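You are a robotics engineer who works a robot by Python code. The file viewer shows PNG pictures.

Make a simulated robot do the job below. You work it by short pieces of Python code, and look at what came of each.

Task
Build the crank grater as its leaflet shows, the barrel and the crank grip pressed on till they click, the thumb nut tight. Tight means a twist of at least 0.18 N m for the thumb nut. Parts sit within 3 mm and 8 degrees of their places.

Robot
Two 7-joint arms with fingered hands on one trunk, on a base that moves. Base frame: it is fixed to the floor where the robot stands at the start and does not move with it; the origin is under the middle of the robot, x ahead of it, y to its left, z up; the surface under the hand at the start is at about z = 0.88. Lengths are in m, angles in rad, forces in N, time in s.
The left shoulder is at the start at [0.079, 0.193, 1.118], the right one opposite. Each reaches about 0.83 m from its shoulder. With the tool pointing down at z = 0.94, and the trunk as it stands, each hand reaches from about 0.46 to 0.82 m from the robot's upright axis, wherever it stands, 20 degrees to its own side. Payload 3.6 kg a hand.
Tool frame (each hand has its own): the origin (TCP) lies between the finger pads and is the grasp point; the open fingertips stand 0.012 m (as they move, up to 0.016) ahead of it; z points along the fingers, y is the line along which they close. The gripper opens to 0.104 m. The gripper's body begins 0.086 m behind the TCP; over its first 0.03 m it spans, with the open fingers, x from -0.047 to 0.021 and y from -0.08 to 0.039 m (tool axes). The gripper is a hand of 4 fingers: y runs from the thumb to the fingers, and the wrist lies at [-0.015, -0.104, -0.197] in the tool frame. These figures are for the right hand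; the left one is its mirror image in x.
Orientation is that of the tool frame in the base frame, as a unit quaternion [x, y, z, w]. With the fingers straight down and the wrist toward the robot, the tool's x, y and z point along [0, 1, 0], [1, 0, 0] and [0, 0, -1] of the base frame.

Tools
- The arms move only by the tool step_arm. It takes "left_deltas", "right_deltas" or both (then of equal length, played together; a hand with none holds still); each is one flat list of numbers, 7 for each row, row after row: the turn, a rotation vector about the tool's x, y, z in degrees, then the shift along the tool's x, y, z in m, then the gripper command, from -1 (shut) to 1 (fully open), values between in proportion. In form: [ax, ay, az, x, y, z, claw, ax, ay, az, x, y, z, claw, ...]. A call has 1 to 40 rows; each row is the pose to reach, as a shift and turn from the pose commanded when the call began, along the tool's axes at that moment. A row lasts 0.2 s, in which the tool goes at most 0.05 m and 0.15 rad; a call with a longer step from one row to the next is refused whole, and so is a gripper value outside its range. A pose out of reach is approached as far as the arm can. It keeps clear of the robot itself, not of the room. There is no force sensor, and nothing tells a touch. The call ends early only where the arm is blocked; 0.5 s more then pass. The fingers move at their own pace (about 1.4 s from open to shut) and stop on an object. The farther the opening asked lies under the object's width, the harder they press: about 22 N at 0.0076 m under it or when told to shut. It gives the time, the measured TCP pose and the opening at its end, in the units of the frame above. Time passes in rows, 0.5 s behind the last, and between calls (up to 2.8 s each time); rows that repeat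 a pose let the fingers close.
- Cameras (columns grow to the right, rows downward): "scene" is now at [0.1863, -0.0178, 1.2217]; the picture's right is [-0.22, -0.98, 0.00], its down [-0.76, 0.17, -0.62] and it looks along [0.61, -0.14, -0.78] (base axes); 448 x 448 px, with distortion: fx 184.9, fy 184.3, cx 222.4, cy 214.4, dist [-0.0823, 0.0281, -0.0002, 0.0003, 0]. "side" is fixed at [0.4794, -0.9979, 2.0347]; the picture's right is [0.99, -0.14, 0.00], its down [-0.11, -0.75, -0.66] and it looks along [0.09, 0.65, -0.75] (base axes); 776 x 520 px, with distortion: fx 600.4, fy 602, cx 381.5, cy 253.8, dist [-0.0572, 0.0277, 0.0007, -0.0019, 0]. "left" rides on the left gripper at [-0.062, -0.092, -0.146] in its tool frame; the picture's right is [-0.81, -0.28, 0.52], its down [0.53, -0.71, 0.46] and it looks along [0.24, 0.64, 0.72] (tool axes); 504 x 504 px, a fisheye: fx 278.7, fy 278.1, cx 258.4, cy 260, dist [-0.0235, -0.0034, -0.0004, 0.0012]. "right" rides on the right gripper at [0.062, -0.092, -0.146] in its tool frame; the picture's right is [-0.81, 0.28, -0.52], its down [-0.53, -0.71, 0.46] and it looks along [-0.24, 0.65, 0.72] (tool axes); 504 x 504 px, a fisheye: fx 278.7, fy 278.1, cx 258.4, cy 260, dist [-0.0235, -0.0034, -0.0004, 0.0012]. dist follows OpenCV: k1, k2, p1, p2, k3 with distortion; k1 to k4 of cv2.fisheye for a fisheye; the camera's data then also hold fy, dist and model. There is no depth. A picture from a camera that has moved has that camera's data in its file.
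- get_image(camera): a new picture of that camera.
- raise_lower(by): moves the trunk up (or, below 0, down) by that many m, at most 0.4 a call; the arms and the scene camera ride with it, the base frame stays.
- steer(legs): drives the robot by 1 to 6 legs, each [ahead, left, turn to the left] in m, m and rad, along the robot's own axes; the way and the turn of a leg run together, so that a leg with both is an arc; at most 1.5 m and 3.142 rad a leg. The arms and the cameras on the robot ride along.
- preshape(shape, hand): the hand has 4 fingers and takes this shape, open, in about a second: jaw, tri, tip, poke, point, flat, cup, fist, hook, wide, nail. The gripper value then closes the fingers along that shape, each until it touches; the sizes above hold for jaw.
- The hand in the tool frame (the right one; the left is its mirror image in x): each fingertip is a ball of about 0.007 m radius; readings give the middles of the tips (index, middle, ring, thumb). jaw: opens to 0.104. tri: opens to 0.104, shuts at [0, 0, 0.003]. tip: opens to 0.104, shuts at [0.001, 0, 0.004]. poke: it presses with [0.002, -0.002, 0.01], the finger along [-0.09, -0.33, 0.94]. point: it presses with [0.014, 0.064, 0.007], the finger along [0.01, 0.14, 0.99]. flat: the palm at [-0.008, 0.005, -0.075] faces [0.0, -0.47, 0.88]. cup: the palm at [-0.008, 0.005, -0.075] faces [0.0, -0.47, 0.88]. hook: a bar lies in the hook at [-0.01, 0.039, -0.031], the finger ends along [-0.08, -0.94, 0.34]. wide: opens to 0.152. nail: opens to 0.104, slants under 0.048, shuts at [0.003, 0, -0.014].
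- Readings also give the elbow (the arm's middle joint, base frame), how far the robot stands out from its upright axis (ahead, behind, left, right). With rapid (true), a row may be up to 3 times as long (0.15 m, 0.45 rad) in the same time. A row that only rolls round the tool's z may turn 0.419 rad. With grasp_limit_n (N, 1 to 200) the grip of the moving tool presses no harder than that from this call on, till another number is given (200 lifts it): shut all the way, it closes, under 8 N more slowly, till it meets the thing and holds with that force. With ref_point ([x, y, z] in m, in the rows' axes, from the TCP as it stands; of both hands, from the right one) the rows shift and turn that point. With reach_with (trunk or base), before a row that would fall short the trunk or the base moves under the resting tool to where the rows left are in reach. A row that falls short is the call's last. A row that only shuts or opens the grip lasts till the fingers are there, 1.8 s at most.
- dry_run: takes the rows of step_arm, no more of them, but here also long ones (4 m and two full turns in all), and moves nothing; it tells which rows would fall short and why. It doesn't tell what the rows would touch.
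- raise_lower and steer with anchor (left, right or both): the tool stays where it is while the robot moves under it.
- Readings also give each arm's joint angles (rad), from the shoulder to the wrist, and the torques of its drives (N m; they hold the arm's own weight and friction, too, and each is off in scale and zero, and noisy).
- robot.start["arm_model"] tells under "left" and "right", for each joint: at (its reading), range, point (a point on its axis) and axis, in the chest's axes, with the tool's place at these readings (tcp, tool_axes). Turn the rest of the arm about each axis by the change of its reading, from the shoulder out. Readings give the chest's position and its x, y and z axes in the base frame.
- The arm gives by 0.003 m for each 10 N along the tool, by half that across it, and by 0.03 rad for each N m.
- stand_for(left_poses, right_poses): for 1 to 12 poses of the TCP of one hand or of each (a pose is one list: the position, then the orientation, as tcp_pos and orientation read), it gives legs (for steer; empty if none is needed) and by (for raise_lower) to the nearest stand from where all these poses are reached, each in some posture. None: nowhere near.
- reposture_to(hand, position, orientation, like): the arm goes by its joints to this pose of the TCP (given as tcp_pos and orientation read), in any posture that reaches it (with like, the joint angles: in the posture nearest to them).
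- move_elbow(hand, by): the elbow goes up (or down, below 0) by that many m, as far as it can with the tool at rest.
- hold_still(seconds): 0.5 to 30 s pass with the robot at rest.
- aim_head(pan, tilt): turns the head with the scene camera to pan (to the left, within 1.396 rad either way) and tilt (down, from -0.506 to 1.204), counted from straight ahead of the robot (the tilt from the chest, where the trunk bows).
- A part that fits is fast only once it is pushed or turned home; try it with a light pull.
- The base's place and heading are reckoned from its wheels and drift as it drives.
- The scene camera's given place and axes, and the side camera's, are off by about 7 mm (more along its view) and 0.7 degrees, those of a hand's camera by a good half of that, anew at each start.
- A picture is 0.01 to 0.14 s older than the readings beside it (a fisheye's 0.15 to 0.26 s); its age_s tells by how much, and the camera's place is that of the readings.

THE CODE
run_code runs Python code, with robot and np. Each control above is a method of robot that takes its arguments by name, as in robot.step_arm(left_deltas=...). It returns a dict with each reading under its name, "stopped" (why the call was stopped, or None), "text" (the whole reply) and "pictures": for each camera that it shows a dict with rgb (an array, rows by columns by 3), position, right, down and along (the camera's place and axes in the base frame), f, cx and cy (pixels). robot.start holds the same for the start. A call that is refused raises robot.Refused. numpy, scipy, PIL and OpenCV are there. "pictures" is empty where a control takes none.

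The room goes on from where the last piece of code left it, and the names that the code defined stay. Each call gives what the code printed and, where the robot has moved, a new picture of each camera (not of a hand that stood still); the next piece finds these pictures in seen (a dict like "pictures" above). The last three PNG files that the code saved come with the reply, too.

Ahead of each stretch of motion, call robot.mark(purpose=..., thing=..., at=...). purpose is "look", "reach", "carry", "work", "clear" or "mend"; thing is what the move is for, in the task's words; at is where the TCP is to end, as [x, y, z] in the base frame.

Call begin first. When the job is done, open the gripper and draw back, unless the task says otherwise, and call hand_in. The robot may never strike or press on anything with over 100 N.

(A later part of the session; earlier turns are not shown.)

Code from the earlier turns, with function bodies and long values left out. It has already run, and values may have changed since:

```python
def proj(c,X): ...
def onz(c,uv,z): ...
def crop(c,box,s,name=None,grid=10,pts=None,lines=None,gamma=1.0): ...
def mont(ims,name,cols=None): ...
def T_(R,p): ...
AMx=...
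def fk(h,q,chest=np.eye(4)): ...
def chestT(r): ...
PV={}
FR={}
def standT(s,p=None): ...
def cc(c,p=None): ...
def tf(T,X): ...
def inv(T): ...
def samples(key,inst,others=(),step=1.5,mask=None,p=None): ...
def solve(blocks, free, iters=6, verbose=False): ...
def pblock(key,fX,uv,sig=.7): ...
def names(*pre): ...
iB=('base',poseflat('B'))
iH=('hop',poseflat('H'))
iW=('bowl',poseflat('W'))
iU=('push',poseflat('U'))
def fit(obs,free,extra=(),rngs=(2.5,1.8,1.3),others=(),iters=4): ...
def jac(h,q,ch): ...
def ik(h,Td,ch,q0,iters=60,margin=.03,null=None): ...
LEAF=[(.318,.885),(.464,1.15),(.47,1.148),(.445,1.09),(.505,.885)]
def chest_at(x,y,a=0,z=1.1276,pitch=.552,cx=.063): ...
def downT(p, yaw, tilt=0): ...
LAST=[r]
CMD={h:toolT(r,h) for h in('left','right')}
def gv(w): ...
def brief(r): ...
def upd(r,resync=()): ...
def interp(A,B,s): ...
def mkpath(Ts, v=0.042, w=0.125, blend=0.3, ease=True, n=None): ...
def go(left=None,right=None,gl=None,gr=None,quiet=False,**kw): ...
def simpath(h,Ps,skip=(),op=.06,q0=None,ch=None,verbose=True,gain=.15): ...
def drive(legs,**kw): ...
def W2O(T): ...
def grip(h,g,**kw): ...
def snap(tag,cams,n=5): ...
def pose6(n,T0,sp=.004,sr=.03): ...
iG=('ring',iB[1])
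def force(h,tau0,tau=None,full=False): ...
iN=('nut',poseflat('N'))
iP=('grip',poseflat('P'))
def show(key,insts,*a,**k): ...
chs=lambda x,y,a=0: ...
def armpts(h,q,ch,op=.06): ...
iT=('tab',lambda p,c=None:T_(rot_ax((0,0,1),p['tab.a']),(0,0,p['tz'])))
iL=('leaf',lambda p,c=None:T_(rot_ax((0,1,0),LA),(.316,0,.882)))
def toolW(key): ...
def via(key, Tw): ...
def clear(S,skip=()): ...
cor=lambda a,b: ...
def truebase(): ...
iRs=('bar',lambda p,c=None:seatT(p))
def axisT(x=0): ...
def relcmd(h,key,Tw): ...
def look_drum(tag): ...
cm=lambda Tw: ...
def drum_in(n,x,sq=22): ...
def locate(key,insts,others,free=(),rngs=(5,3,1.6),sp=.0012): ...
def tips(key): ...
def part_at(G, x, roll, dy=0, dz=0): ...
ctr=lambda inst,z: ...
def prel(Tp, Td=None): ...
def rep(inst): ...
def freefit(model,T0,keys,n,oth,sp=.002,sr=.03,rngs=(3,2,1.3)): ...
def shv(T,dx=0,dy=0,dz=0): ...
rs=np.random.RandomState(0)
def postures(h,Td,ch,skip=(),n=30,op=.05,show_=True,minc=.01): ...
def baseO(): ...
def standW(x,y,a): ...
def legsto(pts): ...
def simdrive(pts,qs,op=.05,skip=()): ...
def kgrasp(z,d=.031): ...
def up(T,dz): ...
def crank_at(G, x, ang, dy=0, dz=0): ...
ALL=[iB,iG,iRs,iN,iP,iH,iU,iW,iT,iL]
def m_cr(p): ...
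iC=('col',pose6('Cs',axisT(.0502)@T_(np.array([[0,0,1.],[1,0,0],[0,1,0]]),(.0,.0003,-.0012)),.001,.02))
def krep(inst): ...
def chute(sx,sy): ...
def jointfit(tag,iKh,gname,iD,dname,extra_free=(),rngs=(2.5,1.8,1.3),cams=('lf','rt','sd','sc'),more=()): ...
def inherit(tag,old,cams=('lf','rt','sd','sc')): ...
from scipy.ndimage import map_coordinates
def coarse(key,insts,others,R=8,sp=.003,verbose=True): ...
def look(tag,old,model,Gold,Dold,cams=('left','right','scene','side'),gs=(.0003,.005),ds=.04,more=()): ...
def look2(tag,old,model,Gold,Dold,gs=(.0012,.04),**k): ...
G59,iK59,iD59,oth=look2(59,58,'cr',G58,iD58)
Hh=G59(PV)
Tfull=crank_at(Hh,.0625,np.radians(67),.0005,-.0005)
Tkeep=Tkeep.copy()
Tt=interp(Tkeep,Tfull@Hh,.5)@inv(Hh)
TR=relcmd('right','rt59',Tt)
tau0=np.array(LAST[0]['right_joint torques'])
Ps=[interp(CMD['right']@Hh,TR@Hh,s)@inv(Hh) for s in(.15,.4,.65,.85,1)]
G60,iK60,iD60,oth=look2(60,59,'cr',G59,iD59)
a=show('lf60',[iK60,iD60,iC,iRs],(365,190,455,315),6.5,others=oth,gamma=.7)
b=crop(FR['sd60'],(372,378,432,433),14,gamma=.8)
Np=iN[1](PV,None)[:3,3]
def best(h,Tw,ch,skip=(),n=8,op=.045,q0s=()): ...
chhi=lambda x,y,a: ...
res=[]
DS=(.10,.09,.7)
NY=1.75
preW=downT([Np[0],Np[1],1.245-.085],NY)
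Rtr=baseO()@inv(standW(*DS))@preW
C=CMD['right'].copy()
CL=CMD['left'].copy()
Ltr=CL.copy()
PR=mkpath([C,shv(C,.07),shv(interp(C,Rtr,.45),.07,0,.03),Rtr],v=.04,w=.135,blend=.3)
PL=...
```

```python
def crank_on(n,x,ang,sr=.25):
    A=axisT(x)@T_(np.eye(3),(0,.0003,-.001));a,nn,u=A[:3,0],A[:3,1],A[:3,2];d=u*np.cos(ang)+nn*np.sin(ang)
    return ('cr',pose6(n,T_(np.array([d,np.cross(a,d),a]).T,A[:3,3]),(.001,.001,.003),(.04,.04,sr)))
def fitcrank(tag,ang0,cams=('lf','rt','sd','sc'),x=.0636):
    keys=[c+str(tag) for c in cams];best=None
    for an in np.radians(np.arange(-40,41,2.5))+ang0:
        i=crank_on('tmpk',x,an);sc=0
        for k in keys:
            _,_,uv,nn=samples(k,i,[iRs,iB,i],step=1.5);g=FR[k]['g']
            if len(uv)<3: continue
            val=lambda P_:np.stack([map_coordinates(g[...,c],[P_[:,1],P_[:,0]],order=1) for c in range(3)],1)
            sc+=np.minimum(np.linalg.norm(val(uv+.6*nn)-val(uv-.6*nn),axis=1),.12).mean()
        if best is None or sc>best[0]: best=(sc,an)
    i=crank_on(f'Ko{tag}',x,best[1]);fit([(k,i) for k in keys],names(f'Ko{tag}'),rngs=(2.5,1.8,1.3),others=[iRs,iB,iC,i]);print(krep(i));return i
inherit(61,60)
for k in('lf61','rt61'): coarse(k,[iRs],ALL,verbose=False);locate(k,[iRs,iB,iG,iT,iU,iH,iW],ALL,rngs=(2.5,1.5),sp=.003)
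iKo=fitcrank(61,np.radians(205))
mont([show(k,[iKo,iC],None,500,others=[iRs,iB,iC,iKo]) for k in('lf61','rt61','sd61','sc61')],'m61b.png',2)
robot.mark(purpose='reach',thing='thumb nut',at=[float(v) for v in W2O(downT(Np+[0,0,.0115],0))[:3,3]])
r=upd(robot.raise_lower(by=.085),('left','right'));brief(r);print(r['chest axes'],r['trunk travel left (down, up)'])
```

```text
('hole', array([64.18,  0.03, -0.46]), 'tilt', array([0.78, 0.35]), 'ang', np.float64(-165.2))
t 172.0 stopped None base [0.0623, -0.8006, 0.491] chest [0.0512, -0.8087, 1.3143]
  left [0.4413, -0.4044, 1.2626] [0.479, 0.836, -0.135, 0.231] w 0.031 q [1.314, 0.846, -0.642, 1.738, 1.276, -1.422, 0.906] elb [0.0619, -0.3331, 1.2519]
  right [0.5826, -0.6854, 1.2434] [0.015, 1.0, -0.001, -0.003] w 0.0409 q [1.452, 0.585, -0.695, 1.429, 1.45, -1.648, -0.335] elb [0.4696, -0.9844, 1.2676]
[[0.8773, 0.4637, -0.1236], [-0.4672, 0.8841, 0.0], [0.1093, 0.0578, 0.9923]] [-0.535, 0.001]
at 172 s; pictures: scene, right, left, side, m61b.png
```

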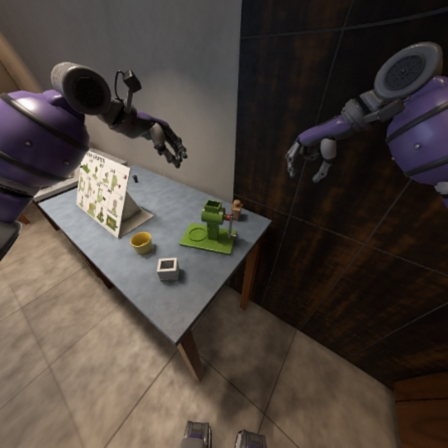

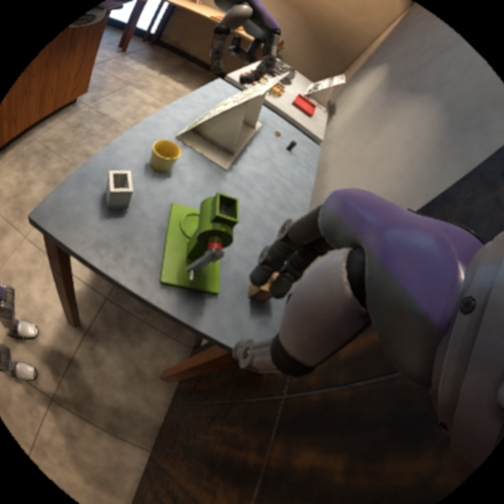

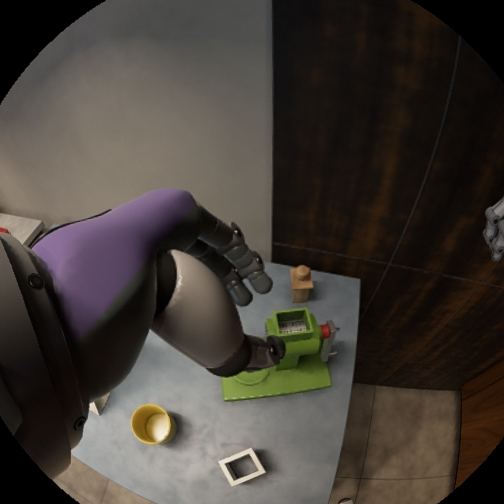

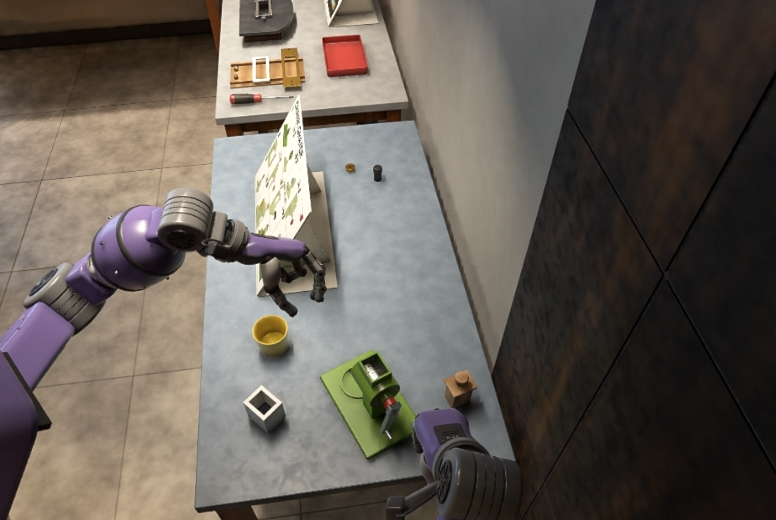

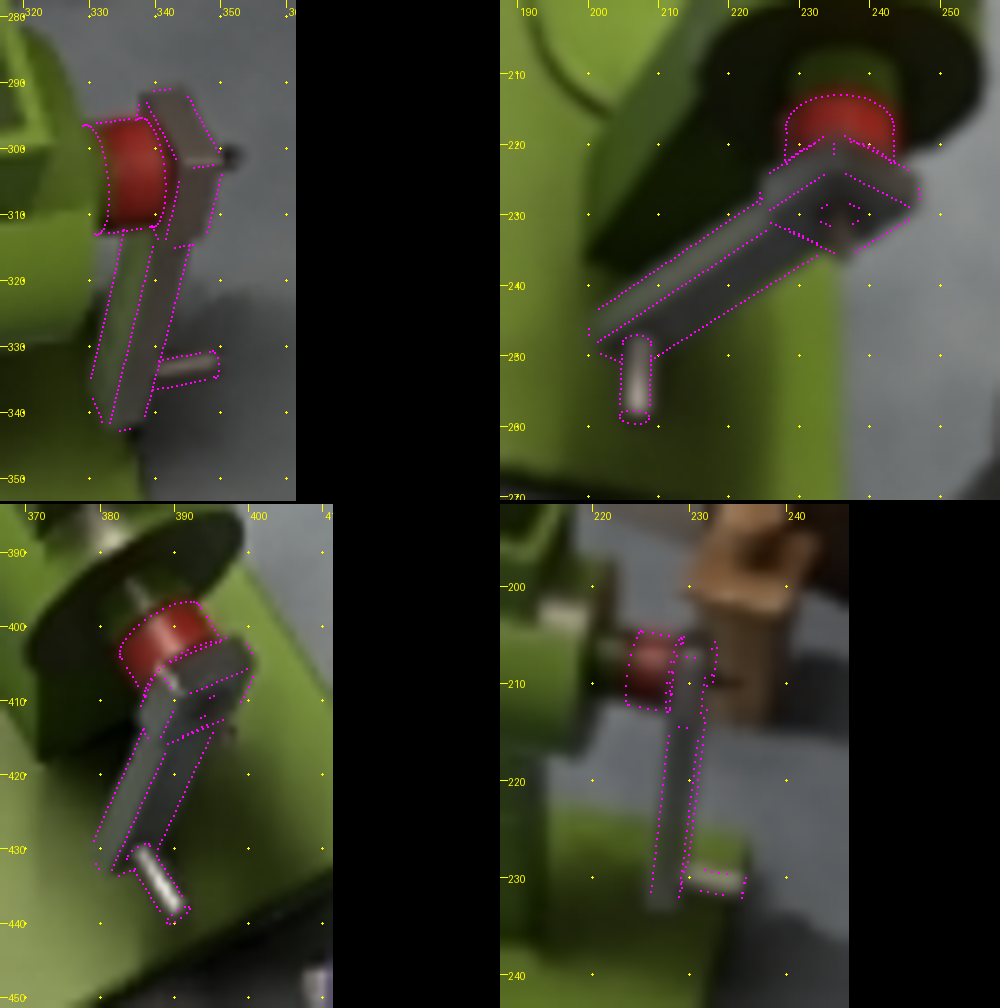

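```python
c=FR['sd47'];chW=standT(8)@chestT(c['read']);print(chW.round(3))
lines=[]
for d,r_ in((.30,.14),(.36,.15),(.42,.05)):
    a=np.linspace(0,2*np.pi,50);lines.append(proj(cc('sd47'),tf(chW,np.c_[r_*np.cos(a),r_*np.sin(a),-d+0*a])))
lines.append(proj(cc('sd47'),tf(chW,np.array([[0,0,0],[0,0,-.5]]))))
crop(c,(0,150,260,500),4,'t47.png',lines=lines,grid=20)
```

```text
[[ 0.758 -0.566  0.325  0.101]
 [ 0.52   0.825  0.223 -0.154]
 [-0.394 -0.     0.919  1.229]
 [ 0.     0.     0.     1.   ]]
at 172 s; pictures: t47.png
```

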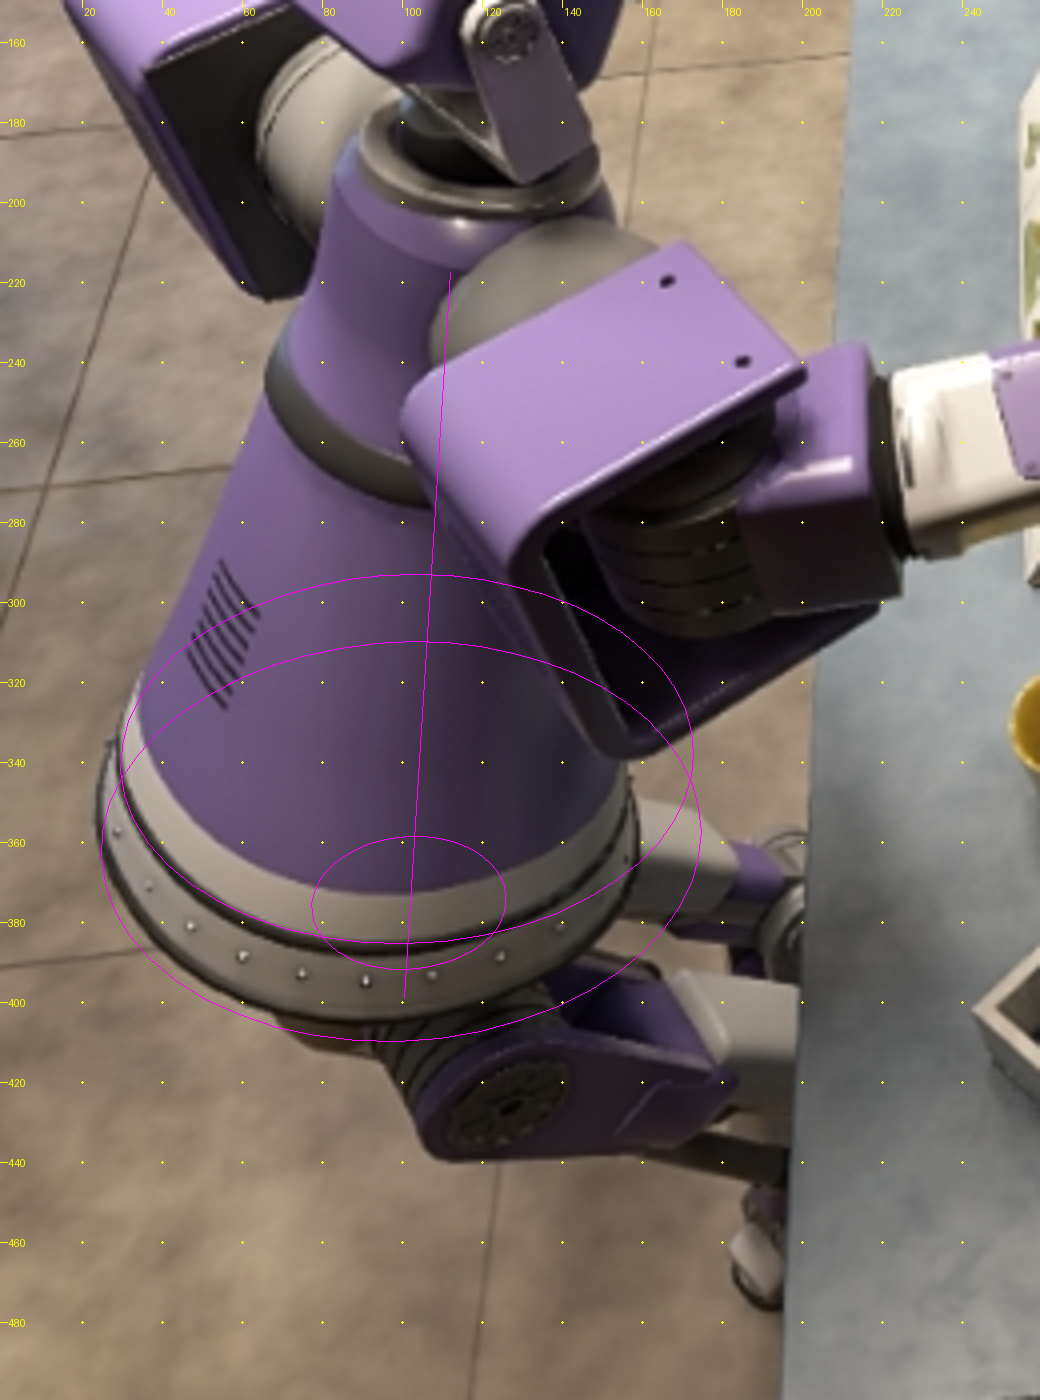

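```python
Bw=standW(.0696,-.178,.6026)
for z in(.9,.85,.8,.75,.7,.65):
    print(z,tf(inv(Bw),np.array([onz(cc('sd47'),(127,426),z)]).reshape(1,3)).round(3),tf(inv(Bw),np.array([onz(cc('sd47'),(182,424),z)]).reshape(1,3)).round(3))
CHrel=inv(baseO())@chestT(LAST[0]);qr=np.array(LAST[0]['right_joint angles']);ql=np.array(LAST[0]['left_joint angles'])
def trystand(st,Tw,q0,ztop=1.245,skip=(),op=.045,h='right',CH=None):
    CH=CHrel if CH is None else CH;ch=standW(*st)@CH;top=Tw.copy();top[2,3]=ztop;T0=fk(h,q0,ch)[0];q=q0.copy();worst=(9,);em=0;lim=9
    for P_ in mkpath([T0,top],v=.06,w=.2)+mkpath([top,Tw],v=.05):
        q,e=ik(h,P_,ch,q,margin=0);em=max(em,e);S=armpts(h,q,ch,op);c=clear(S[:9],skip);c2=clear(S[9:],tuple(skip)+('table',));lim=min(lim,np.minimum(q-AMx[h]['rng'][:,0],AMx[h]['rng'][:,1]-q).min())
        k=min(list(c.items())+[(a+'H',b) for a,b in c2.items()],key=lambda kv:kv[1][0])
        if k[1][0]<worst[0]: worst=(k[1][0],k[0],k[1][1])
    return worst,round(em,4),round(lim,2),q.round(2).tolist(),fk(h,q,ch)[1][3].round(3).tolist()
for st in[(.14,.0,.3),(.14,.1,.3),(.14,.166,.3),(.11,0,.5),(.11,.1,.5),(.11,.18,.5),(.08,0,.7),(.08,.1,.7),(.08,.2,.7),(.05,.05,.9),(.05,.15,.9)]:
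    for yaw in(1.7,2.0):
        print(st,yaw,trystand(st,downT(Np+[0,0,.0115],yaw),qr))
```

```text
0.9 [[-0.142 -0.184  0.9  ]] [[-0.058 -0.255  0.9  ]]
0.85 [[-0.143 -0.152  0.85 ]] [[-0.055 -0.226  0.85 ]]
0.8 [[-0.144 -0.12   0.8  ]] [[-0.052 -0.197  0.8  ]]
0.75 [[-0.145 -0.087  0.75 ]] [[-0.049 -0.168  0.75 ]]
0.7 [[-0.146 -0.055  0.7  ]] [[-0.047 -0.139  0.7  ]]
0.65 [[-0.147 -0.023  0.65 ]] [[-0.044 -0.11   0.65 ]]
(0.14, 0.0, 0.3) 1.7 ((-0.037, 'leaf', 5), np.float64(0.0141), np.float64(0.0), [1.25, -0.4, -1.01, 0.07, 1.45, -0.89, -1.24], [0.407, 0.029, 1.206])
(0.14, 0.0, 0.3) 2.0 ((-0.034, 'leaf', 5), np.float64(0.0503), np.float64(0.0), [1.26, -0.36, -1.39, 0.14, 1.89, -1.06, -1.48], [0.41, 0.021, 1.198])
(0.14, 0.1, 0.3) 1.7 ((-0.059, 'leaf', 3), np.float64(0.0), np.float64(0.36), [1.0, 0.12, -1.02, 1.02, 1.23, -1.04, -0.82], [0.445, -0.023, 1.123])
(0.14, 0.1, 0.3) 2.0 ((-0.052, 'leaf', 3), np.float64(0.0), np.float64(0.32), [1.08, 0.0, -0.98, 0.73, 1.38, -1.2, -1.27], [0.449, 0.015, 1.145])
(0.14, 0.166, 0.3) 1.7 ((-0.061, 'leaf', 3), np.float64(0.0), np.float64(0.35), [0.91, 0.31, -0.97, 1.25, 1.24, -1.09, -0.81], [0.441, -0.022, 1.109])
(0.14, 0.166, 0.3) 2.0 ((-0.062, 'leaf', 3), np.float64(0.0), np.float64(0.26), [0.98, 0.22, -0.95, 1.05, 1.37, -1.25, -1.2], [0.45, 0.009, 1.122])
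(0.11, 0, 0.5) 1.7 ((-0.045, 'leaf', 4), np.float64(0.0), np.float64(0.34), [1.16, -0.06, -0.91, 0.46, 1.29, -0.94, -1.01], [0.431, 0.001, 1.17])
(0.11, 0, 0.5) 2.0 ((-0.04, 'leaf', 4), np.float64(0.0301), np.float64(0.31), [1.2, -0.05, -1.07, 0.43, 1.54, -1.08, -1.31], [0.435, 0.0, 1.176])
(0.11, 0.1, 0.5) 1.7 ((-0.062, 'leaf', 3), np.float64(0.0), np.float64(0.36), [0.95, 0.34, -0.91, 1.11, 1.24, -1.04, -0.78], [0.452, -0.029, 1.119])
(0.11, 0.1, 0.5) 2.0 ((-0.061, 'leaf', 3), np.float64(0.0), np.float64(0.3), [1.03, 0.24, -0.88, 0.87, 1.38, -1.2, -1.21], [0.456, 0.006, 1.135])
(0.11, 0.18, 0.5) 1.7 ((-0.062, 'leaf', 3), np.float64(0.0), np.float64(0.33), [0.81, 0.55, -0.82, 1.36, 1.28, -1.08, -0.8], [0.445, -0.025, 1.11])
(0.11, 0.18, 0.5) 2.0 ((-0.061, 'leaf', 3), np.float64(0.0), np.float64(0.23), [0.89, 0.47, -0.81, 1.17, 1.41, -1.25, -1.18], [0.454, 0.005, 1.118])
(0.08, 0, 0.7) 1.7 ((-0.049, 'leaf', 3), np.float64(0.0), np.float64(0.37), [1.08, 0.24, -0.84, 0.71, 1.27, -0.97, -0.88], [0.444, -0.017, 1.149])
(0.08, 0, 0.7) 2.0 ((-0.018, 'leaf', 4), np.float64(0.0099), np.float64(0.0), [1.3, 0.0, -0.8, 0.03, 1.48, -1.11, -1.57], [0.424, 0.06, 1.212])
(0.08, 0.1, 0.7) 1.7 ((-0.059, 'leaf', 3), np.float64(0.0), np.float64(0.36), [0.85, 0.56, -0.78, 1.2, 1.28, -1.02, -0.76], [0.457, -0.032, 1.121])
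(0.08, 0.1, 0.7) 2.0 ((-0.059, 'leaf', 3), np.float64(0.0), np.float64(0.27), [0.94, 0.48, -0.77, 0.99, 1.42, -1.2, -1.18], [0.461, 0.001, 1.131])
(0.08, 0.2, 0.7) 1.7 ((-0.056, 'leaf', 3), np.float64(0.0), np.float64(0.31), [0.64, 0.81, -0.65, 1.45, 1.38, -1.02, -0.81], [0.448, -0.025, 1.124])
(0.08, 0.2, 0.7) 2.0 ((-0.062, 'leaf', 3), np.float64(0.0), np.float64(0.2), [0.73, 0.74, -0.65, 1.28, 1.5, -1.22, -1.19], [0.456, 0.004, 1.125])
(0.05, 0.05, 0.9) 1.7 ((-0.061, 'leaf', 3), np.float64(0.0), np.float64(0.36), [0.84, 0.66, -0.7, 1.11, 1.33, -0.98, -0.77], [0.459, -0.032, 1.131])
(0.05, 0.05, 0.9) 2.0 ((-0.059, 'leaf', 3), np.float64(0.0), np.float64(0.27), [0.94, 0.57, -0.68, 0.86, 1.46, -1.17, -1.22], [0.459, 0.005, 1.142])
(0.05, 0.15, 0.9) 1.7 ((-0.059, 'leaf', 3), np.float64(0.0), np.float64(0.34), [0.57, 0.92, -0.58, 1.39, 1.45, -0.94, -0.79], [0.46, -0.03, 1.141])
(0.05, 0.15, 0.9) 2.0 ((-0.059, 'leaf', 3), np.float64(0.0), np.float64(0.22), [0.67, 0.84, -0.57, 1.22, 1.56, -1.16, -1.18], [0.464, -0.0, 1.137])
at 172 s; pictures: none, as the robot has not moved
```

```python
def elbow_to(h,q,ch,dz):
    Td=fk(h,q,ch)[0];z1=fk(h,q,ch)[1][3][2]+dz;R_=AMx[h]['rng']
    for i in range(200):
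        n=np.linalg.svd(jac(h,q,ch)[1])[2][-1];z=fk(h,q,ch)[1][3][2];d=(fk(h,q+1e-3*n,ch)[1][3][2]-z)/1e-3
        if abs(z1-z)<.002 or abs(d)<.005: break
        q2,e=ik(h,Td,ch,q+n*np.clip((z1-z)/d,-.05,.05),margin=.05)
        if e>1e-4: break
        q=q2
    return q
ch0=chestT(LAST[0])
for dz in(.08,.12,.16):
    qe=elbow_to('right',qr,ch0,dz);print('dz',dz,qe.round(2),fk('right',qe,ch0)[1][3].round(3))
    for st in[(.14,.05,.7),(.14,.15,.7),(.14,0,1.),(.14,.1,1.)]:
        for yaw in(1.65,1.9):
            print('  ',st,yaw,trystand(st,downT(Np+[0,0,.0115],yaw),qe))
print('B')
for st in[(-.07,.7,0),(-.07,.76,0),(-.07,.76,-.2),(-.05,.8,.2),(-.03,.86,-.1),(0,.88,-.3),(0,.88,0)]:
    for yaw in(-1.,-1.3):
        print('  ',st,yaw,trystand(st,downT(Np+[0,0,.0115],yaw),qr))
```

```text
dz 0.08 [ 1.82  0.76 -1.35  1.43  1.85 -1.29 -0.36] [ 0.464 -1.029  1.348]
   (0.14, 0.05, 0.7) 1.65 ((0.02, 'leaf', 2), np.float64(0.0), np.float64(0.8), [1.26, 0.61, -1.61, 1.34, 1.46, -0.58, -0.28], [0.558, -0.056, 1.197])
   (0.14, 0.05, 0.7) 1.9 ((0.009, 'leaf', 2), np.float64(0.0), np.float64(0.71), [1.21, 0.56, -1.49, 1.19, 1.72, -0.75, -0.8], [0.551, -0.044, 1.184])
   (0.14, 0.15, 0.7) 1.65 ((0.033, 'leaf', 2), np.float64(0.0), np.float64(0.61), [1.22, 0.91, -1.64, 1.63, 1.42, -0.53, -0.29], [0.562, -0.049, 1.212])
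   (0.14, 0.15, 0.7) 1.9 ((0.023, 'leaf', 2), np.float64(0.0), np.float64(0.68), [1.17, 0.87, -1.52, 1.51, 1.73, -0.68, -0.81], [0.559, -0.039, 1.201])
   (0.14, 0, 1.0) 1.65 ((0.042, 'leafH', 13), np.float64(0.0), np.float64(0.74), [1.26, 0.87, -1.65, 1.46, 1.32, -0.49, -0.0], [0.601, -0.052, 1.216])
   (0.14, 0, 1.0) 1.9 ((0.038, 'gripH', 6), np.float64(0.0), np.float64(0.72), [1.2, 0.84, -1.52, 1.33, 1.7, -0.61, -0.62], [0.596, -0.046, 1.203])
   (0.14, 0.1, 1.0) 1.65 ((0.042, 'leafH', 13), np.float64(0.0), np.float64(0.49), [1.24, 1.16, -1.73, 1.75, 1.2, -0.4, 0.08], [0.609, -0.038, 1.241])
   (0.14, 0.1, 1.0) 1.9 ((0.038, 'gripH', 6), np.float64(0.0), np.float64(0.6), [1.18, 1.13, -1.63, 1.64, 1.71, -0.49, -0.63], [0.608, -0.033, 1.233])
dz 0.12 [ 2.02  0.77 -1.67  1.43  2.04 -1.14 -0.43] [ 0.456 -1.036  1.387]
   (0.14, 0.05, 0.7) 1.65 ((0.042, 'leafH', 13), np.float64(0.0), np.float64(0.63), [1.45, 0.58, -1.93, 1.34, 1.66, -0.41, -0.28], [0.568, -0.039, 1.235])
   (0.14, 0.05, 0.7) 1.9 ((0.033, 'leaf', 2), np.float64(0.0), np.float64(0.78), [1.36, 0.55, -1.75, 1.19, 1.95, -0.62, -0.85], [0.561, -0.034, 1.214])
   (0.14, 0.15, 0.7) 1.65 ((0.042, 'leafH', 13), np.float64(0.0), np.float64(0.57), [1.47, 0.87, -2.0, 1.63, 1.54, -0.35, -0.25], [0.575, -0.029, 1.251])
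   (0.14, 0.15, 0.7) 1.9 ((0.038, 'gripH', 6), np.float64(0.0), np.float64(0.73), [1.37, 0.85, -1.83, 1.51, 1.92, -0.54, -0.87], [0.571, -0.026, 1.233])
   (0.14, 0, 1.0) 1.65 ((0.042, 'leafH', 13), np.float64(0.0), np.float64(0.54), [1.5, 0.83, -2.03, 1.46, 1.43, -0.32, 0.08], [0.606, -0.029, 1.255])
   (0.14, 0, 1.0) 1.9 ((0.038, 'gripH', 6), np.float64(0.0), np.float64(0.71), [1.38, 0.83, -1.82, 1.33, 1.91, -0.48, -0.68], [0.602, -0.032, 1.233])
   (0.14, 0.1, 1.0) 1.65 ((0.042, 'leafH', 13), np.float64(0.0), np.float64(0.47), [1.52, 1.12, -2.1, 1.75, 1.16, -0.28, 0.23], [0.617, -0.018, 1.269])
   (0.14, 0.1, 1.0) 1.9 ((0.038, 'gripH', 6), np.float64(0.0), np.float64(0.59), [1.44, 1.11, -1.97, 1.64, 1.87, -0.37, -0.69], [0.615, -0.016, 1.259])
dz 0.16 [ 2.23  0.73 -2.    1.43  2.28 -1.   -0.53] [ 0.443 -1.033  1.428]
   (0.14, 0.05, 0.7) 1.65 ((0.042, 'leafH', 13), np.float64(0.0), np.float64(0.3), [1.6, 0.51, -2.2, 1.34, 1.95, -0.26, -0.39], [0.569, -0.016, 1.268])
   (0.14, 0.05, 0.7) 1.9 ((0.038, 'gripH', 6), np.float64(0.0), np.float64(0.5), [1.48, 0.52, -1.99, 1.19, 2.21, -0.51, -0.96], [0.565, -0.02, 1.24])
   (0.14, 0.15, 0.7) 1.65 ((0.042, 'leafH', 13), np.float64(0.0), np.float64(0.2), [1.68, 0.77, -2.33, 1.63, 1.76, -0.17, -0.31], [0.582, 0.001, 1.289])
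   (0.14, 0.15, 0.7) 1.9 ((0.038, 'gripH', 6), np.float64(0.0), np.float64(0.42), [1.53, 0.81, -2.08, 1.51, 2.15, -0.43, -0.99], [0.578, -0.01, 1.26])
   (0.14, 0, 1.0) 1.65 ((0.042, 'leafH', 13), np.float64(0.0), np.float64(0.1), [1.74, 0.69, -2.45, 1.46, 1.62, -0.08, 0.14], [0.599, 0.01, 1.3])
   (0.14, 0, 1.0) 1.9 ((0.038, 'gripH', 6), np.float64(0.0), np.float64(0.38), [1.52, 0.79, -2.07, 1.33, 2.16, -0.38, -0.8], [0.603, -0.016, 1.257])
   (0.14, 0.1, 1.0) 1.65 ((0.042, 'leafH', 13), np.float64(0.0), np.float64(0.07), [1.69, 1.06, -2.35, 1.75, 1.02, -0.18, 0.46], [0.619, 0.001, 1.291])
   (0.14, 0.1, 1.0) 1.9 ((0.038, 'gripH', 6), np.float64(0.0), np.float64(0.24), [1.61, 1.06, -2.22, 1.64, 2.08, -0.28, -0.82], [0.618, 0.0, 1.28])
B
   (-0.07, 0.7, 0) -1.0 ((0.007, 'leafH', 11), np.float64(0.0478), np.float64(0.0), [1.31, 0.22, -2.01, 0.07, 1.43, -0.82, 1.21], [0.218, 0.46, 1.184])
   (-0.07, 0.7, 0) -1.3 ((0.017, 'leafH', 5), np.float64(0.0537), np.float64(0.29), [1.21, 0.32, -0.98, 0.45, 0.28, -1.24, 1.53], [0.212, 0.428, 1.186])
   (-0.07, 0.76, 0) -1.0 ((-0.003, 'leafH', 11), np.float64(0.0678), np.float64(0.02), [1.3, 0.33, -1.98, 0.09, 1.48, -0.76, 1.12], [0.21, 0.488, 1.183])
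   (-0.07, 0.76, 0) -1.3 ((0.015, 'leafH', 5), np.float64(0.0658), np.float64(0.01), [1.33, 0.24, -0.42, 0.04, -0.16, -0.98, 1.32], [0.23, 0.5, 1.227])
   (-0.07, 0.76, -0.2) -1.0 ((-0.05, 'leafH', 10), np.float64(0.1202), np.float64(0.15), [1.44, 0.28, -2.41, 0.43, 1.72, -0.73, 1.32], [0.167, 0.444, 1.214])
   (-0.07, 0.76, -0.2) -1.3 ((-0.047, 'leafH', 8), np.float64(0.1228), np.float64(0.07), [1.33, 0.11, -2.09, 0.1, 1.44, -0.96, 1.44], [0.176, 0.5, 1.187])
   (-0.05, 0.8, 0.2) -1.0 ((0.031, 'gripH', 4), np.float64(0.0088), np.float64(0.16), [1.14, 0.66, -0.89, 0.31, 0.55, -0.85, 1.06], [0.254, 0.485, 1.191])
   (-0.05, 0.8, 0.2) -1.3 ((0.043, 'leafH', 5), np.float64(0.0262), np.float64(0.23), [1.05, 0.61, -0.44, 0.46, 0.08, -1.14, 1.29], [0.248, 0.488, 1.175])
   (-0.03, 0.86, -0.1) -1.0 ((-0.008, 'leafH', 10), np.float64(0.0749), np.float64(0.25), [1.27, 0.54, -1.61, 0.43, 0.95, -0.79, 1.21], [0.198, 0.504, 1.195])
   (-0.03, 0.86, -0.1) -1.3 ((-0.0, 'leafH', 5), np.float64(0.0745), np.float64(0.37), [1.09, 0.31, 0.05, 0.5, -0.36, -1.08, 1.01], [0.204, 0.543, 1.166])
   (0, 0.88, -0.3) -1.0 ((-0.042, 'leafH', 8), np.float64(0.13), np.float64(0.24), [1.41, 0.4, -2.32, 0.45, 1.74, -0.61, 1.1], [0.182, 0.512, 1.209])
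   (0, 0.88, -0.3) -1.3 ((-0.033, 'leafH', 8), np.float64(0.1352), np.float64(0.08), [1.33, 0.23, -2.36, 0.11, 1.88, -0.83, 1.2], [0.2, 0.559, 1.183])
   (0, 0.88, 0) -1.0 ((0.001, 'leafH', 11), np.float64(0.0533), np.float64(0.0), [1.39, 0.67, -2.34, 0.43, 1.79, -0.57, 1.09], [0.245, 0.507, 1.215])
   (0, 0.88, 0) -1.3 ((0.016, 'leafH', 5), np.float64(0.046), np.float64(0.01), [1.05, 0.39, 0.39, 0.47, -0.55, -1.01, 0.93], [0.248, 0.555, 1.163])
at 172 s; pictures: none, as the robot has not moved
```

```python
ks=[k for k in FR if k.startswith('sd')]
for k in ks:
    rd=FR[k].get('read')
    if rd and 'robot x, y, heading' in rd: print(k,FR[k].get('tstand'),rd['robot x, y, heading'],rd['chest position'][2],end=' | ')
```

```text
sd2 None [-0.0008, 0.0034, 0.003] 1.2264 | sd6 None [0.0592, -0.1019, -0.002] 1.2268 | sd7 1 [0.0592, -0.1019, -0.002] 1.2268 | sd8 1 [0.0592, -0.1019, -0.002] 1.2266 | sd9 1 [0.0592, -0.1019, -0.002] 1.2276 | sd10 1 [0.0593, -0.1019, -0.002] 1.2275 | sd11 1 [0.0592, -0.1019, -0.002] 1.2269 | sd12 1 [0.0592, -0.1019, -0.002] 1.2271 | sd13 1 [0.0592, -0.1019, -0.002] 1.2273 | sd14 1 [0.0592, -0.1019, -0.002] 1.2281 | sd15 1 [0.0592, -0.1019, -0.002] 1.2285 | sd16 1 [0.0592, -0.1019, -0.002] 1.2283 | sd17 1 [0.0592, -0.1019, -0.002] 1.2282 | sd18 1 [0.0592, -0.1019, -0.002] 1.228 | sd19 1 [0.0593, -0.1019, -0.002] 1.2278 | sd20 1 [0.0593, -0.1019, -0.002] 1.2278 | sd21 1 [0.0592, -0.1019, -0.002] 1.2279 | sd22 2 [0.0523, 0.2362, 0.002] 1.2283 | sd25 4 [0.1407, 0.1655, -0.001] 1.2273 | sd30 5 [-0.0701, 0.762, -0.01] 1.2287 | sd33 6 [-0.0965, -0.661, -0.037] 1.2284 | sd34 7 [0.0306, -0.7705, 0.499] 1.2297 | sd35 7 [0.0306, -0.7705, 0.499] 1.2301 | sd39 7 [0.0307, -0.7706, 0.499] 1.2273 | sd40 7 [0.0306, -0.7705, 0.499] 1.2269 | sd42 7 [0.0306, -0.7705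, 0.499] 1.2284 | sd46 7 [0.0306, -0.7705, 0.499] 1.23 | sd47 8 [0.0678, -0.1624, 0.59] 1.2284 | sd48 8 [0.0679, -0.1621, 0.59] 1.2287 | sd53 9 [0.0626, -0.801, 0.491] 1.2292 | sd54 9 [0.0622, -0.8006, 0.491] 1.228 | sd55 9 [0.0622, -0.8006, 0.491] 1.2286 | sd56 9 [0.0622, -0.8007, 0.491] 1.2287 | sd57 9 [0.0622, -0.8006, 0.491] 1.2286 | sd58 9 [0.0622, -0.8006, 0.491] 1.2287 | sd59 9 [0.0622, -0.8006, 0.491] 1.2286 | sd60 9 [0.0622, -0.8006, 0.491] 1.2286 | sd61 9 [0.0622, -0.8006, 0.491] 1.2285 |
at 172 s; pictures: none, as the robot has not moved
```

```python
mont([crop(FR['sd25'],(20,60,280,420),3,grid=20),crop(FR['sd30'],(0,0,260,300),3,grid=20)],'t25.png')
```

```text
at 172 s; pictures: t25.png
```

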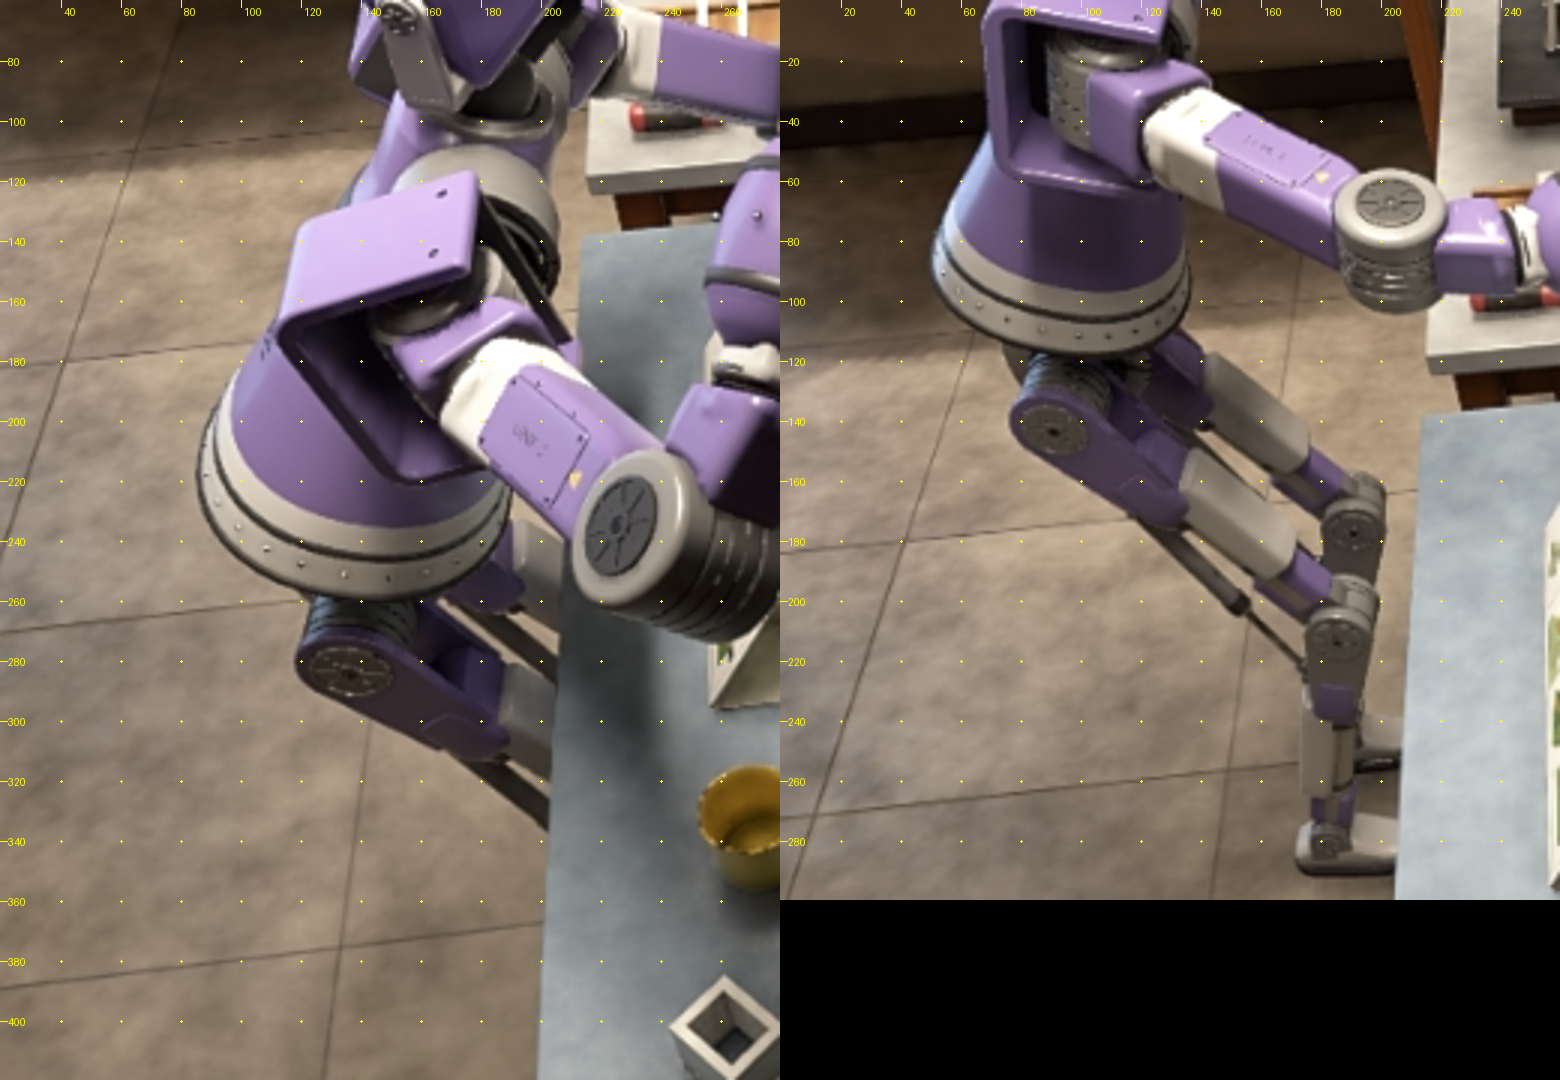

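```python
from scipy.optimize import least_squares
def bW(k):
    rd=FR[k]['read'];return standT(FR[k]['tstand'])@standW(*rd['robot x, y, heading'])
ob=[('sd47',(127,426)),('sd25',(136,284)),('sd30',(91,143.5))]
s=least_squares(lambda X:np.concatenate([proj(cc(k),tf(bW(k),X[None]))[0]-uv for k,uv in ob]),[-.14,-.15,.8]);print(s.x,s.fun.round(1));hip=s.x
for uv in((185,213),(183,281)):
    s=least_squares(lambda X:proj(cc('sd30'),tf(bW('sd30'),np.array([[X[0],-.10,X[1]]])))[0]-uv,[0,.4]);print(s.x)
chm=inv(standW(*FR['sd47']['read']['robot x, y, heading']))@chestT(FR['sd47']['read']);hc=tf(inv(chm),hip[None]);print(hc,tf(CHrel,hc))
```

```text
[-0.1454 -0.131   0.8113] [ 0.1  1.7  1.7 -1.7 -1.  -0.1]
[0.0638 0.431 ]
[-0.0389  0.0395]
[[-0.005  -0.1329 -0.456 ]] [[-0.0756 -0.1346  0.8624]]
at 172 s; pictures: none, as the robot has not moved
```

```python
for dz in(.13,.15,.17):
    qe=elbow_to('right',qr,ch0,dz);print('dz',dz,qe.round(2),fk('right',qe,ch0)[1][3].round(3))
    for st in[(.11,.08,.6),(.11,.14,.6),(.11,.19,.6),(.085,.1,.8),(.085,.17,.8)]:
        for yaw in(1.75,):
            print('  ',st,yaw,trystand(st,downT(Np+[0,0,.0115],yaw),qe,skip=('grip',)))
```

```text
dz 0.13 [ 2.08  0.77 -1.76  1.43  2.1  -1.1  -0.45] [ 0.452 -1.036  1.398]
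   (0.11, 0.08, 0.6) 1.75 ((0.029, 'leaf', 3), np.float64(0.0), np.float64(0.7), [1.4, 0.5, -1.82, 1.13, 2.0, -0.57, -0.83], [0.52, -0.027, 1.22])
   (0.11, 0.14, 0.6) 1.75 ((0.036, 'leaf', 5), np.float64(0.0), np.float64(0.67), [1.41, 0.68, -1.86, 1.33, 1.98, -0.53, -0.83], [0.527, -0.024, 1.231])
   (0.11, 0.19, 0.6) 1.75 ((0.036, 'leaf', 5), np.float64(0.0), np.float64(0.65), [1.42, 0.82, -1.89, 1.45, 1.99, -0.51, -0.88], [0.525, -0.018, 1.239])
   (0.085, 0.1, 0.8) 1.75 ((0.04, 'leaf', 5), np.float64(0.0), np.float64(0.65), [1.41, 0.82, -1.86, 1.31, 2.04, -0.49, -0.83], [0.533, -0.022, 1.238])
   (0.085, 0.17, 0.8) 1.75 ((0.042, 'leaf', 5), np.float64(0.0), np.float64(0.59), [1.43, 1.02, -1.93, 1.48, 2.08, -0.45, -0.92], [0.532, -0.011, 1.253])
dz 0.15 [ 2.17  0.75 -1.91  1.43  2.21 -1.04 -0.5 ] [ 0.447 -1.035  1.417]
   (0.11, 0.08, 0.6) 1.75 ((0.034, 'leaf', 5), np.float64(0.0), np.float64(0.58), [1.45, 0.48, -1.93, 1.13, 2.12, -0.53, -0.87], [0.522, -0.022, 1.231])
   (0.11, 0.14, 0.6) 1.75 ((0.039, 'leaf', 5), np.float64(0.0), np.float64(0.54), [1.47, 0.66, -1.97, 1.33, 2.09, -0.48, -0.88], [0.53, -0.017, 1.243])
   (0.11, 0.19, 0.6) 1.75 ((0.04, 'leaf', 5), np.float64(0.0), np.float64(0.51), [1.49, 0.81, -2.0, 1.45, 2.1, -0.46, -0.94], [0.529, -0.011, 1.251])
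   (0.085, 0.1, 0.8) 1.75 ((0.043, 'leaf', 5), np.float64(0.0), np.float64(0.51), [1.47, 0.81, -1.97, 1.31, 2.15, -0.45, -0.88], [0.535, -0.016, 1.248])
   (0.085, 0.17, 0.8) 1.75 ((0.045, 'leaf', 5), np.float64(0.0), np.float64(0.44), [1.5, 1.0, -2.04, 1.48, 2.18, -0.41, -0.98], [0.535, -0.005, 1.262])
dz 0.17 [ 2.27  0.72 -2.07  1.43  2.33 -0.97 -0.56] [ 0.439 -1.031  1.437]
   (0.11, 0.08, 0.6) 1.75 ((0.036, 'leaf', 5), np.float64(0.0), np.float64(0.44), [1.5, 0.46, -2.04, 1.13, 2.26, -0.48, -0.94], [0.523, -0.015, 1.243])
   (0.11, 0.14, 0.6) 1.75 ((0.042, 'leaf', 5), np.float64(0.0), np.float64(0.4), [1.53, 0.64, -2.08, 1.33, 2.23, -0.43, -0.95], [0.532, -0.01, 1.255])
   (0.11, 0.19, 0.6) 1.75 ((0.043, 'leaf', 5), np.float64(0.0), np.float64(0.36), [1.55, 0.78, -2.11, 1.45, 2.22, -0.42, -1.01], [0.532, -0.003, 1.263])
   (0.085, 0.1, 0.8) 1.75 ((0.045, 'leaf', 5), np.float64(0.0), np.float64(0.35), [1.53, 0.79, -2.08, 1.31, 2.27, -0.41, -0.96], [0.536, -0.009, 1.258])
   (0.085, 0.17, 0.8) 1.75 ((0.048, 'leaf', 5), np.float64(0.0), np.float64(0.27), [1.56, 0.98, -2.14, 1.48, 2.29, -0.38, -1.05], [0.537, 0.002, 1.271])
at 172 s; pictures: none, as the robot has not moved
```

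```python
r=upd(robot.move_elbow(hand='right',by=.15),('right',));brief(r)
qr=np.array(LAST[0]['right_joint angles']);DS=(.085,.13,.8)
print(trystand(DS,downT(Np+[0,0,.0115],1.75),qr,skip=('grip',)))
way=[(-.09,-.66,.505),(-.09,-.47,.505),DS];simdrive(way,{'left':ql,'right':qr});L_=legsto(way);print(L_)
if r['right_elbow'][2]>1.39:
    drive(L_);snap(62,['scene','side','right','left']);print(truebase())
```

```text
t 174.1 stopped None base [0.0622, -0.8007, 0.491] chest [0.0508, -0.8091, 1.3139]
  left [0.4398, -0.4028, 1.2642] [0.479, 0.836, -0.135, 0.231] w 0.031 q [1.321, 0.845, -0.641, 1.738, 1.278, -1.428, 0.908] elb [0.0624, -0.3334, 1.2511]
  right [0.5816, -0.6849, 1.2445] [0.015, 1.0, 0.0, -0.001] w 0.0409 q [2.196, 0.745, -1.937, 1.435, 2.225, -1.026, -0.504] elb [0.4448, -1.0361, 1.4209]
((0.045, 'leaf', 5), np.float64(0.0), np.float64(0.45), [1.49, 0.89, -2.02, 1.39, 2.17, -0.42, -0.92], [0.537, -0.01, 1.256])
legs 0.286 {}
[[-0.0642, 0.2198, -0.0022], [0.0919, 0.1663, 0.0], [0.5052, 0.3718, 0.295]]
t 182.3 stopped None base [0.0981, 0.1221, 0.755] chest [0.0908, 0.1126, 1.3143]
  left [0.3572, 0.6076, 1.2645] [0.363, 0.893, -0.102, 0.247] w 0.031 q [1.323, 0.845, -0.641, 1.738, 1.278, -1.428, 0.908] elb [-0.0281, 0.572, 1.252]
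  right [0.5705, 0.3759, 1.2461] [-0.121, 0.993, 0.002, 0.0] w 0.0409 q [2.196, 0.747, -1.934, 1.435, 2.224, -1.028, -0.503] elb [0.5315, 0.0004, 1.4232]
(np.float64(0.09368369593828024), np.float64(0.1021266184864174), np.float64(0.7712086590431574))
at 182 s; pictures: scene, right, left, side
```

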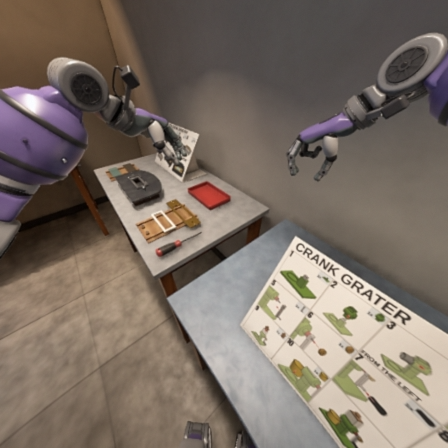

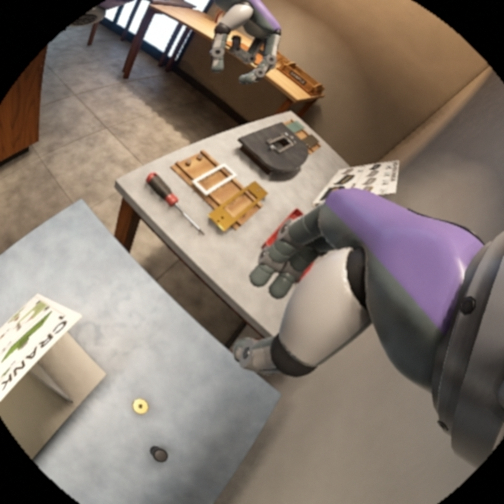

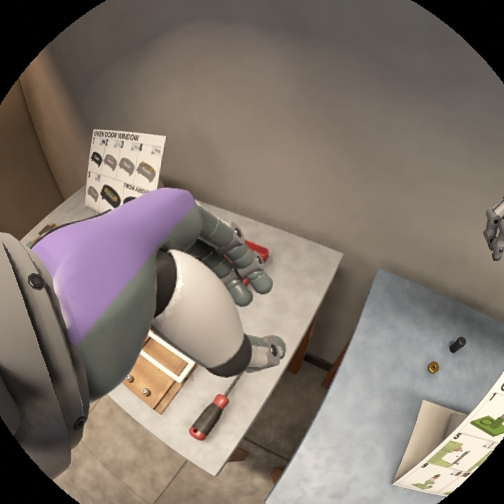

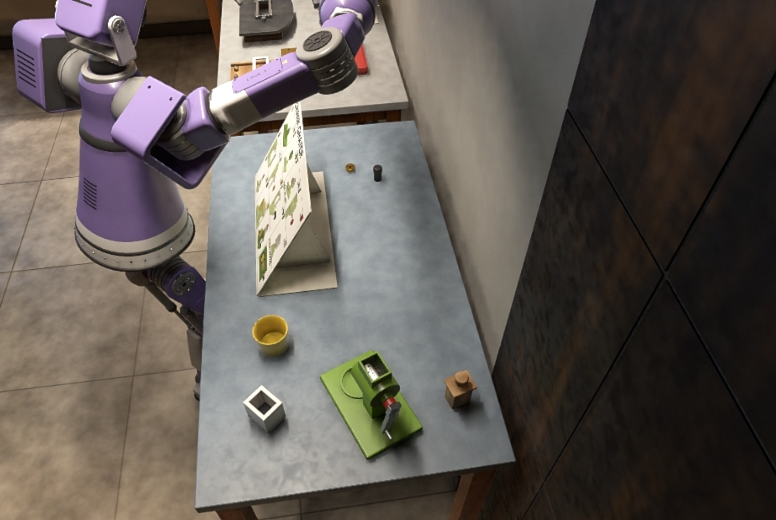

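```python
ALL=[iB,iG,iRs,iN,iP,iH,iU,iW,iT,iL]
solve([pblock('rt62',lambda p:iN[1](p,None)[None,:3,3]+[0,0,.012],(140.5,406)),pblock('lf62',lambda p:iN[1](p,None)[None,:3,3]+[0,0,.012],(433,367)),pblock('lf62',cor('x1','y1'),(380,269)),pblock('rt62',cor('x0','y1'),(82,200))],names('s10'))
sg,M=fit([('rt62',i) for i in(iN,iP,iT,iL)]+[('lf62',i) for i in(iN,iP,iT,iL)]+[('sc62',i) for i in(iT,iL)],names('s10'),rngs=(5,3,1.5),others=ALL)
print([round(PV[n],4) for n in names('s10')],truebase())
locate('rt62',[iN,iP,iT],ALL,sp=.002)
mont([show('rt62',[iN,iP,iT,iL],(0,180,300,504),2.6,others=ALL),show('lf62',[iN,iP,iT,iL],(300,250,504,504),3.3,others=ALL)],'m62.png')
def ngrasp(z,yaw=1.75,dx=0.): 
    T=downT(iN[1](PV,None)[:3,3]+[0,0,z],yaw);return T@T_(np.eye(3),(-dx,0,0))
C=CMD['right'].copy();T1=via('rt62',ngrasp(.28));T1[:3,3]+=[.012,0,0];T2=via('rt62',ngrasp(.06))
PR=mkpath([C,T1,T2],v=.04,blend=.4);simpath('right',PR,gain=0);simpath('right',PR,gain=.15)
simpath('right',PR+mkpath([T2,via('rt62',ngrasp(.0115))]),gain=0)
```

```text
[np.float64(-0.0033), np.float64(0.0054), np.float64(0.0065), np.float64(0.0003)] (np.float64(0.09333199105643968), np.float64(0.1245200510533454), np.float64(0.7615260353478078))
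right 11 rows; err 0.0 lim (0.47, 3, 8) {'table': (0.048, 10, 10), 'grip': (0.049, 12, 10)} end q [ 1.65  0.89 -2.08  1.5   2.08 -0.46 -0.75] elbow [ 0.55  -0.03   1.287]
right 11 rows; err 0.0 lim (0.72, 3, 0) {'leaf': (0.028, 2, 10), 'table': (0.048, 10, 10), 'grip': (0.049, 12, 10)} end q [ 1.2   0.94 -1.4   1.5   1.65 -0.75 -0.6 ] elbow [ 0.533 -0.057  1.217]
right 13 rows; err 0.0 lim (0.47, 3, 8) {'leaf': (0.048, 5, 12), 'table': (-0.0, 10, 12), 'grip': (0.041, 15, 12)} end q [ 1.5   0.84 -2.02  1.39  2.13 -0.42 -0.87] elbow [ 0.546 -0.018  1.255]
at 182 s; pictures: m62.png
```

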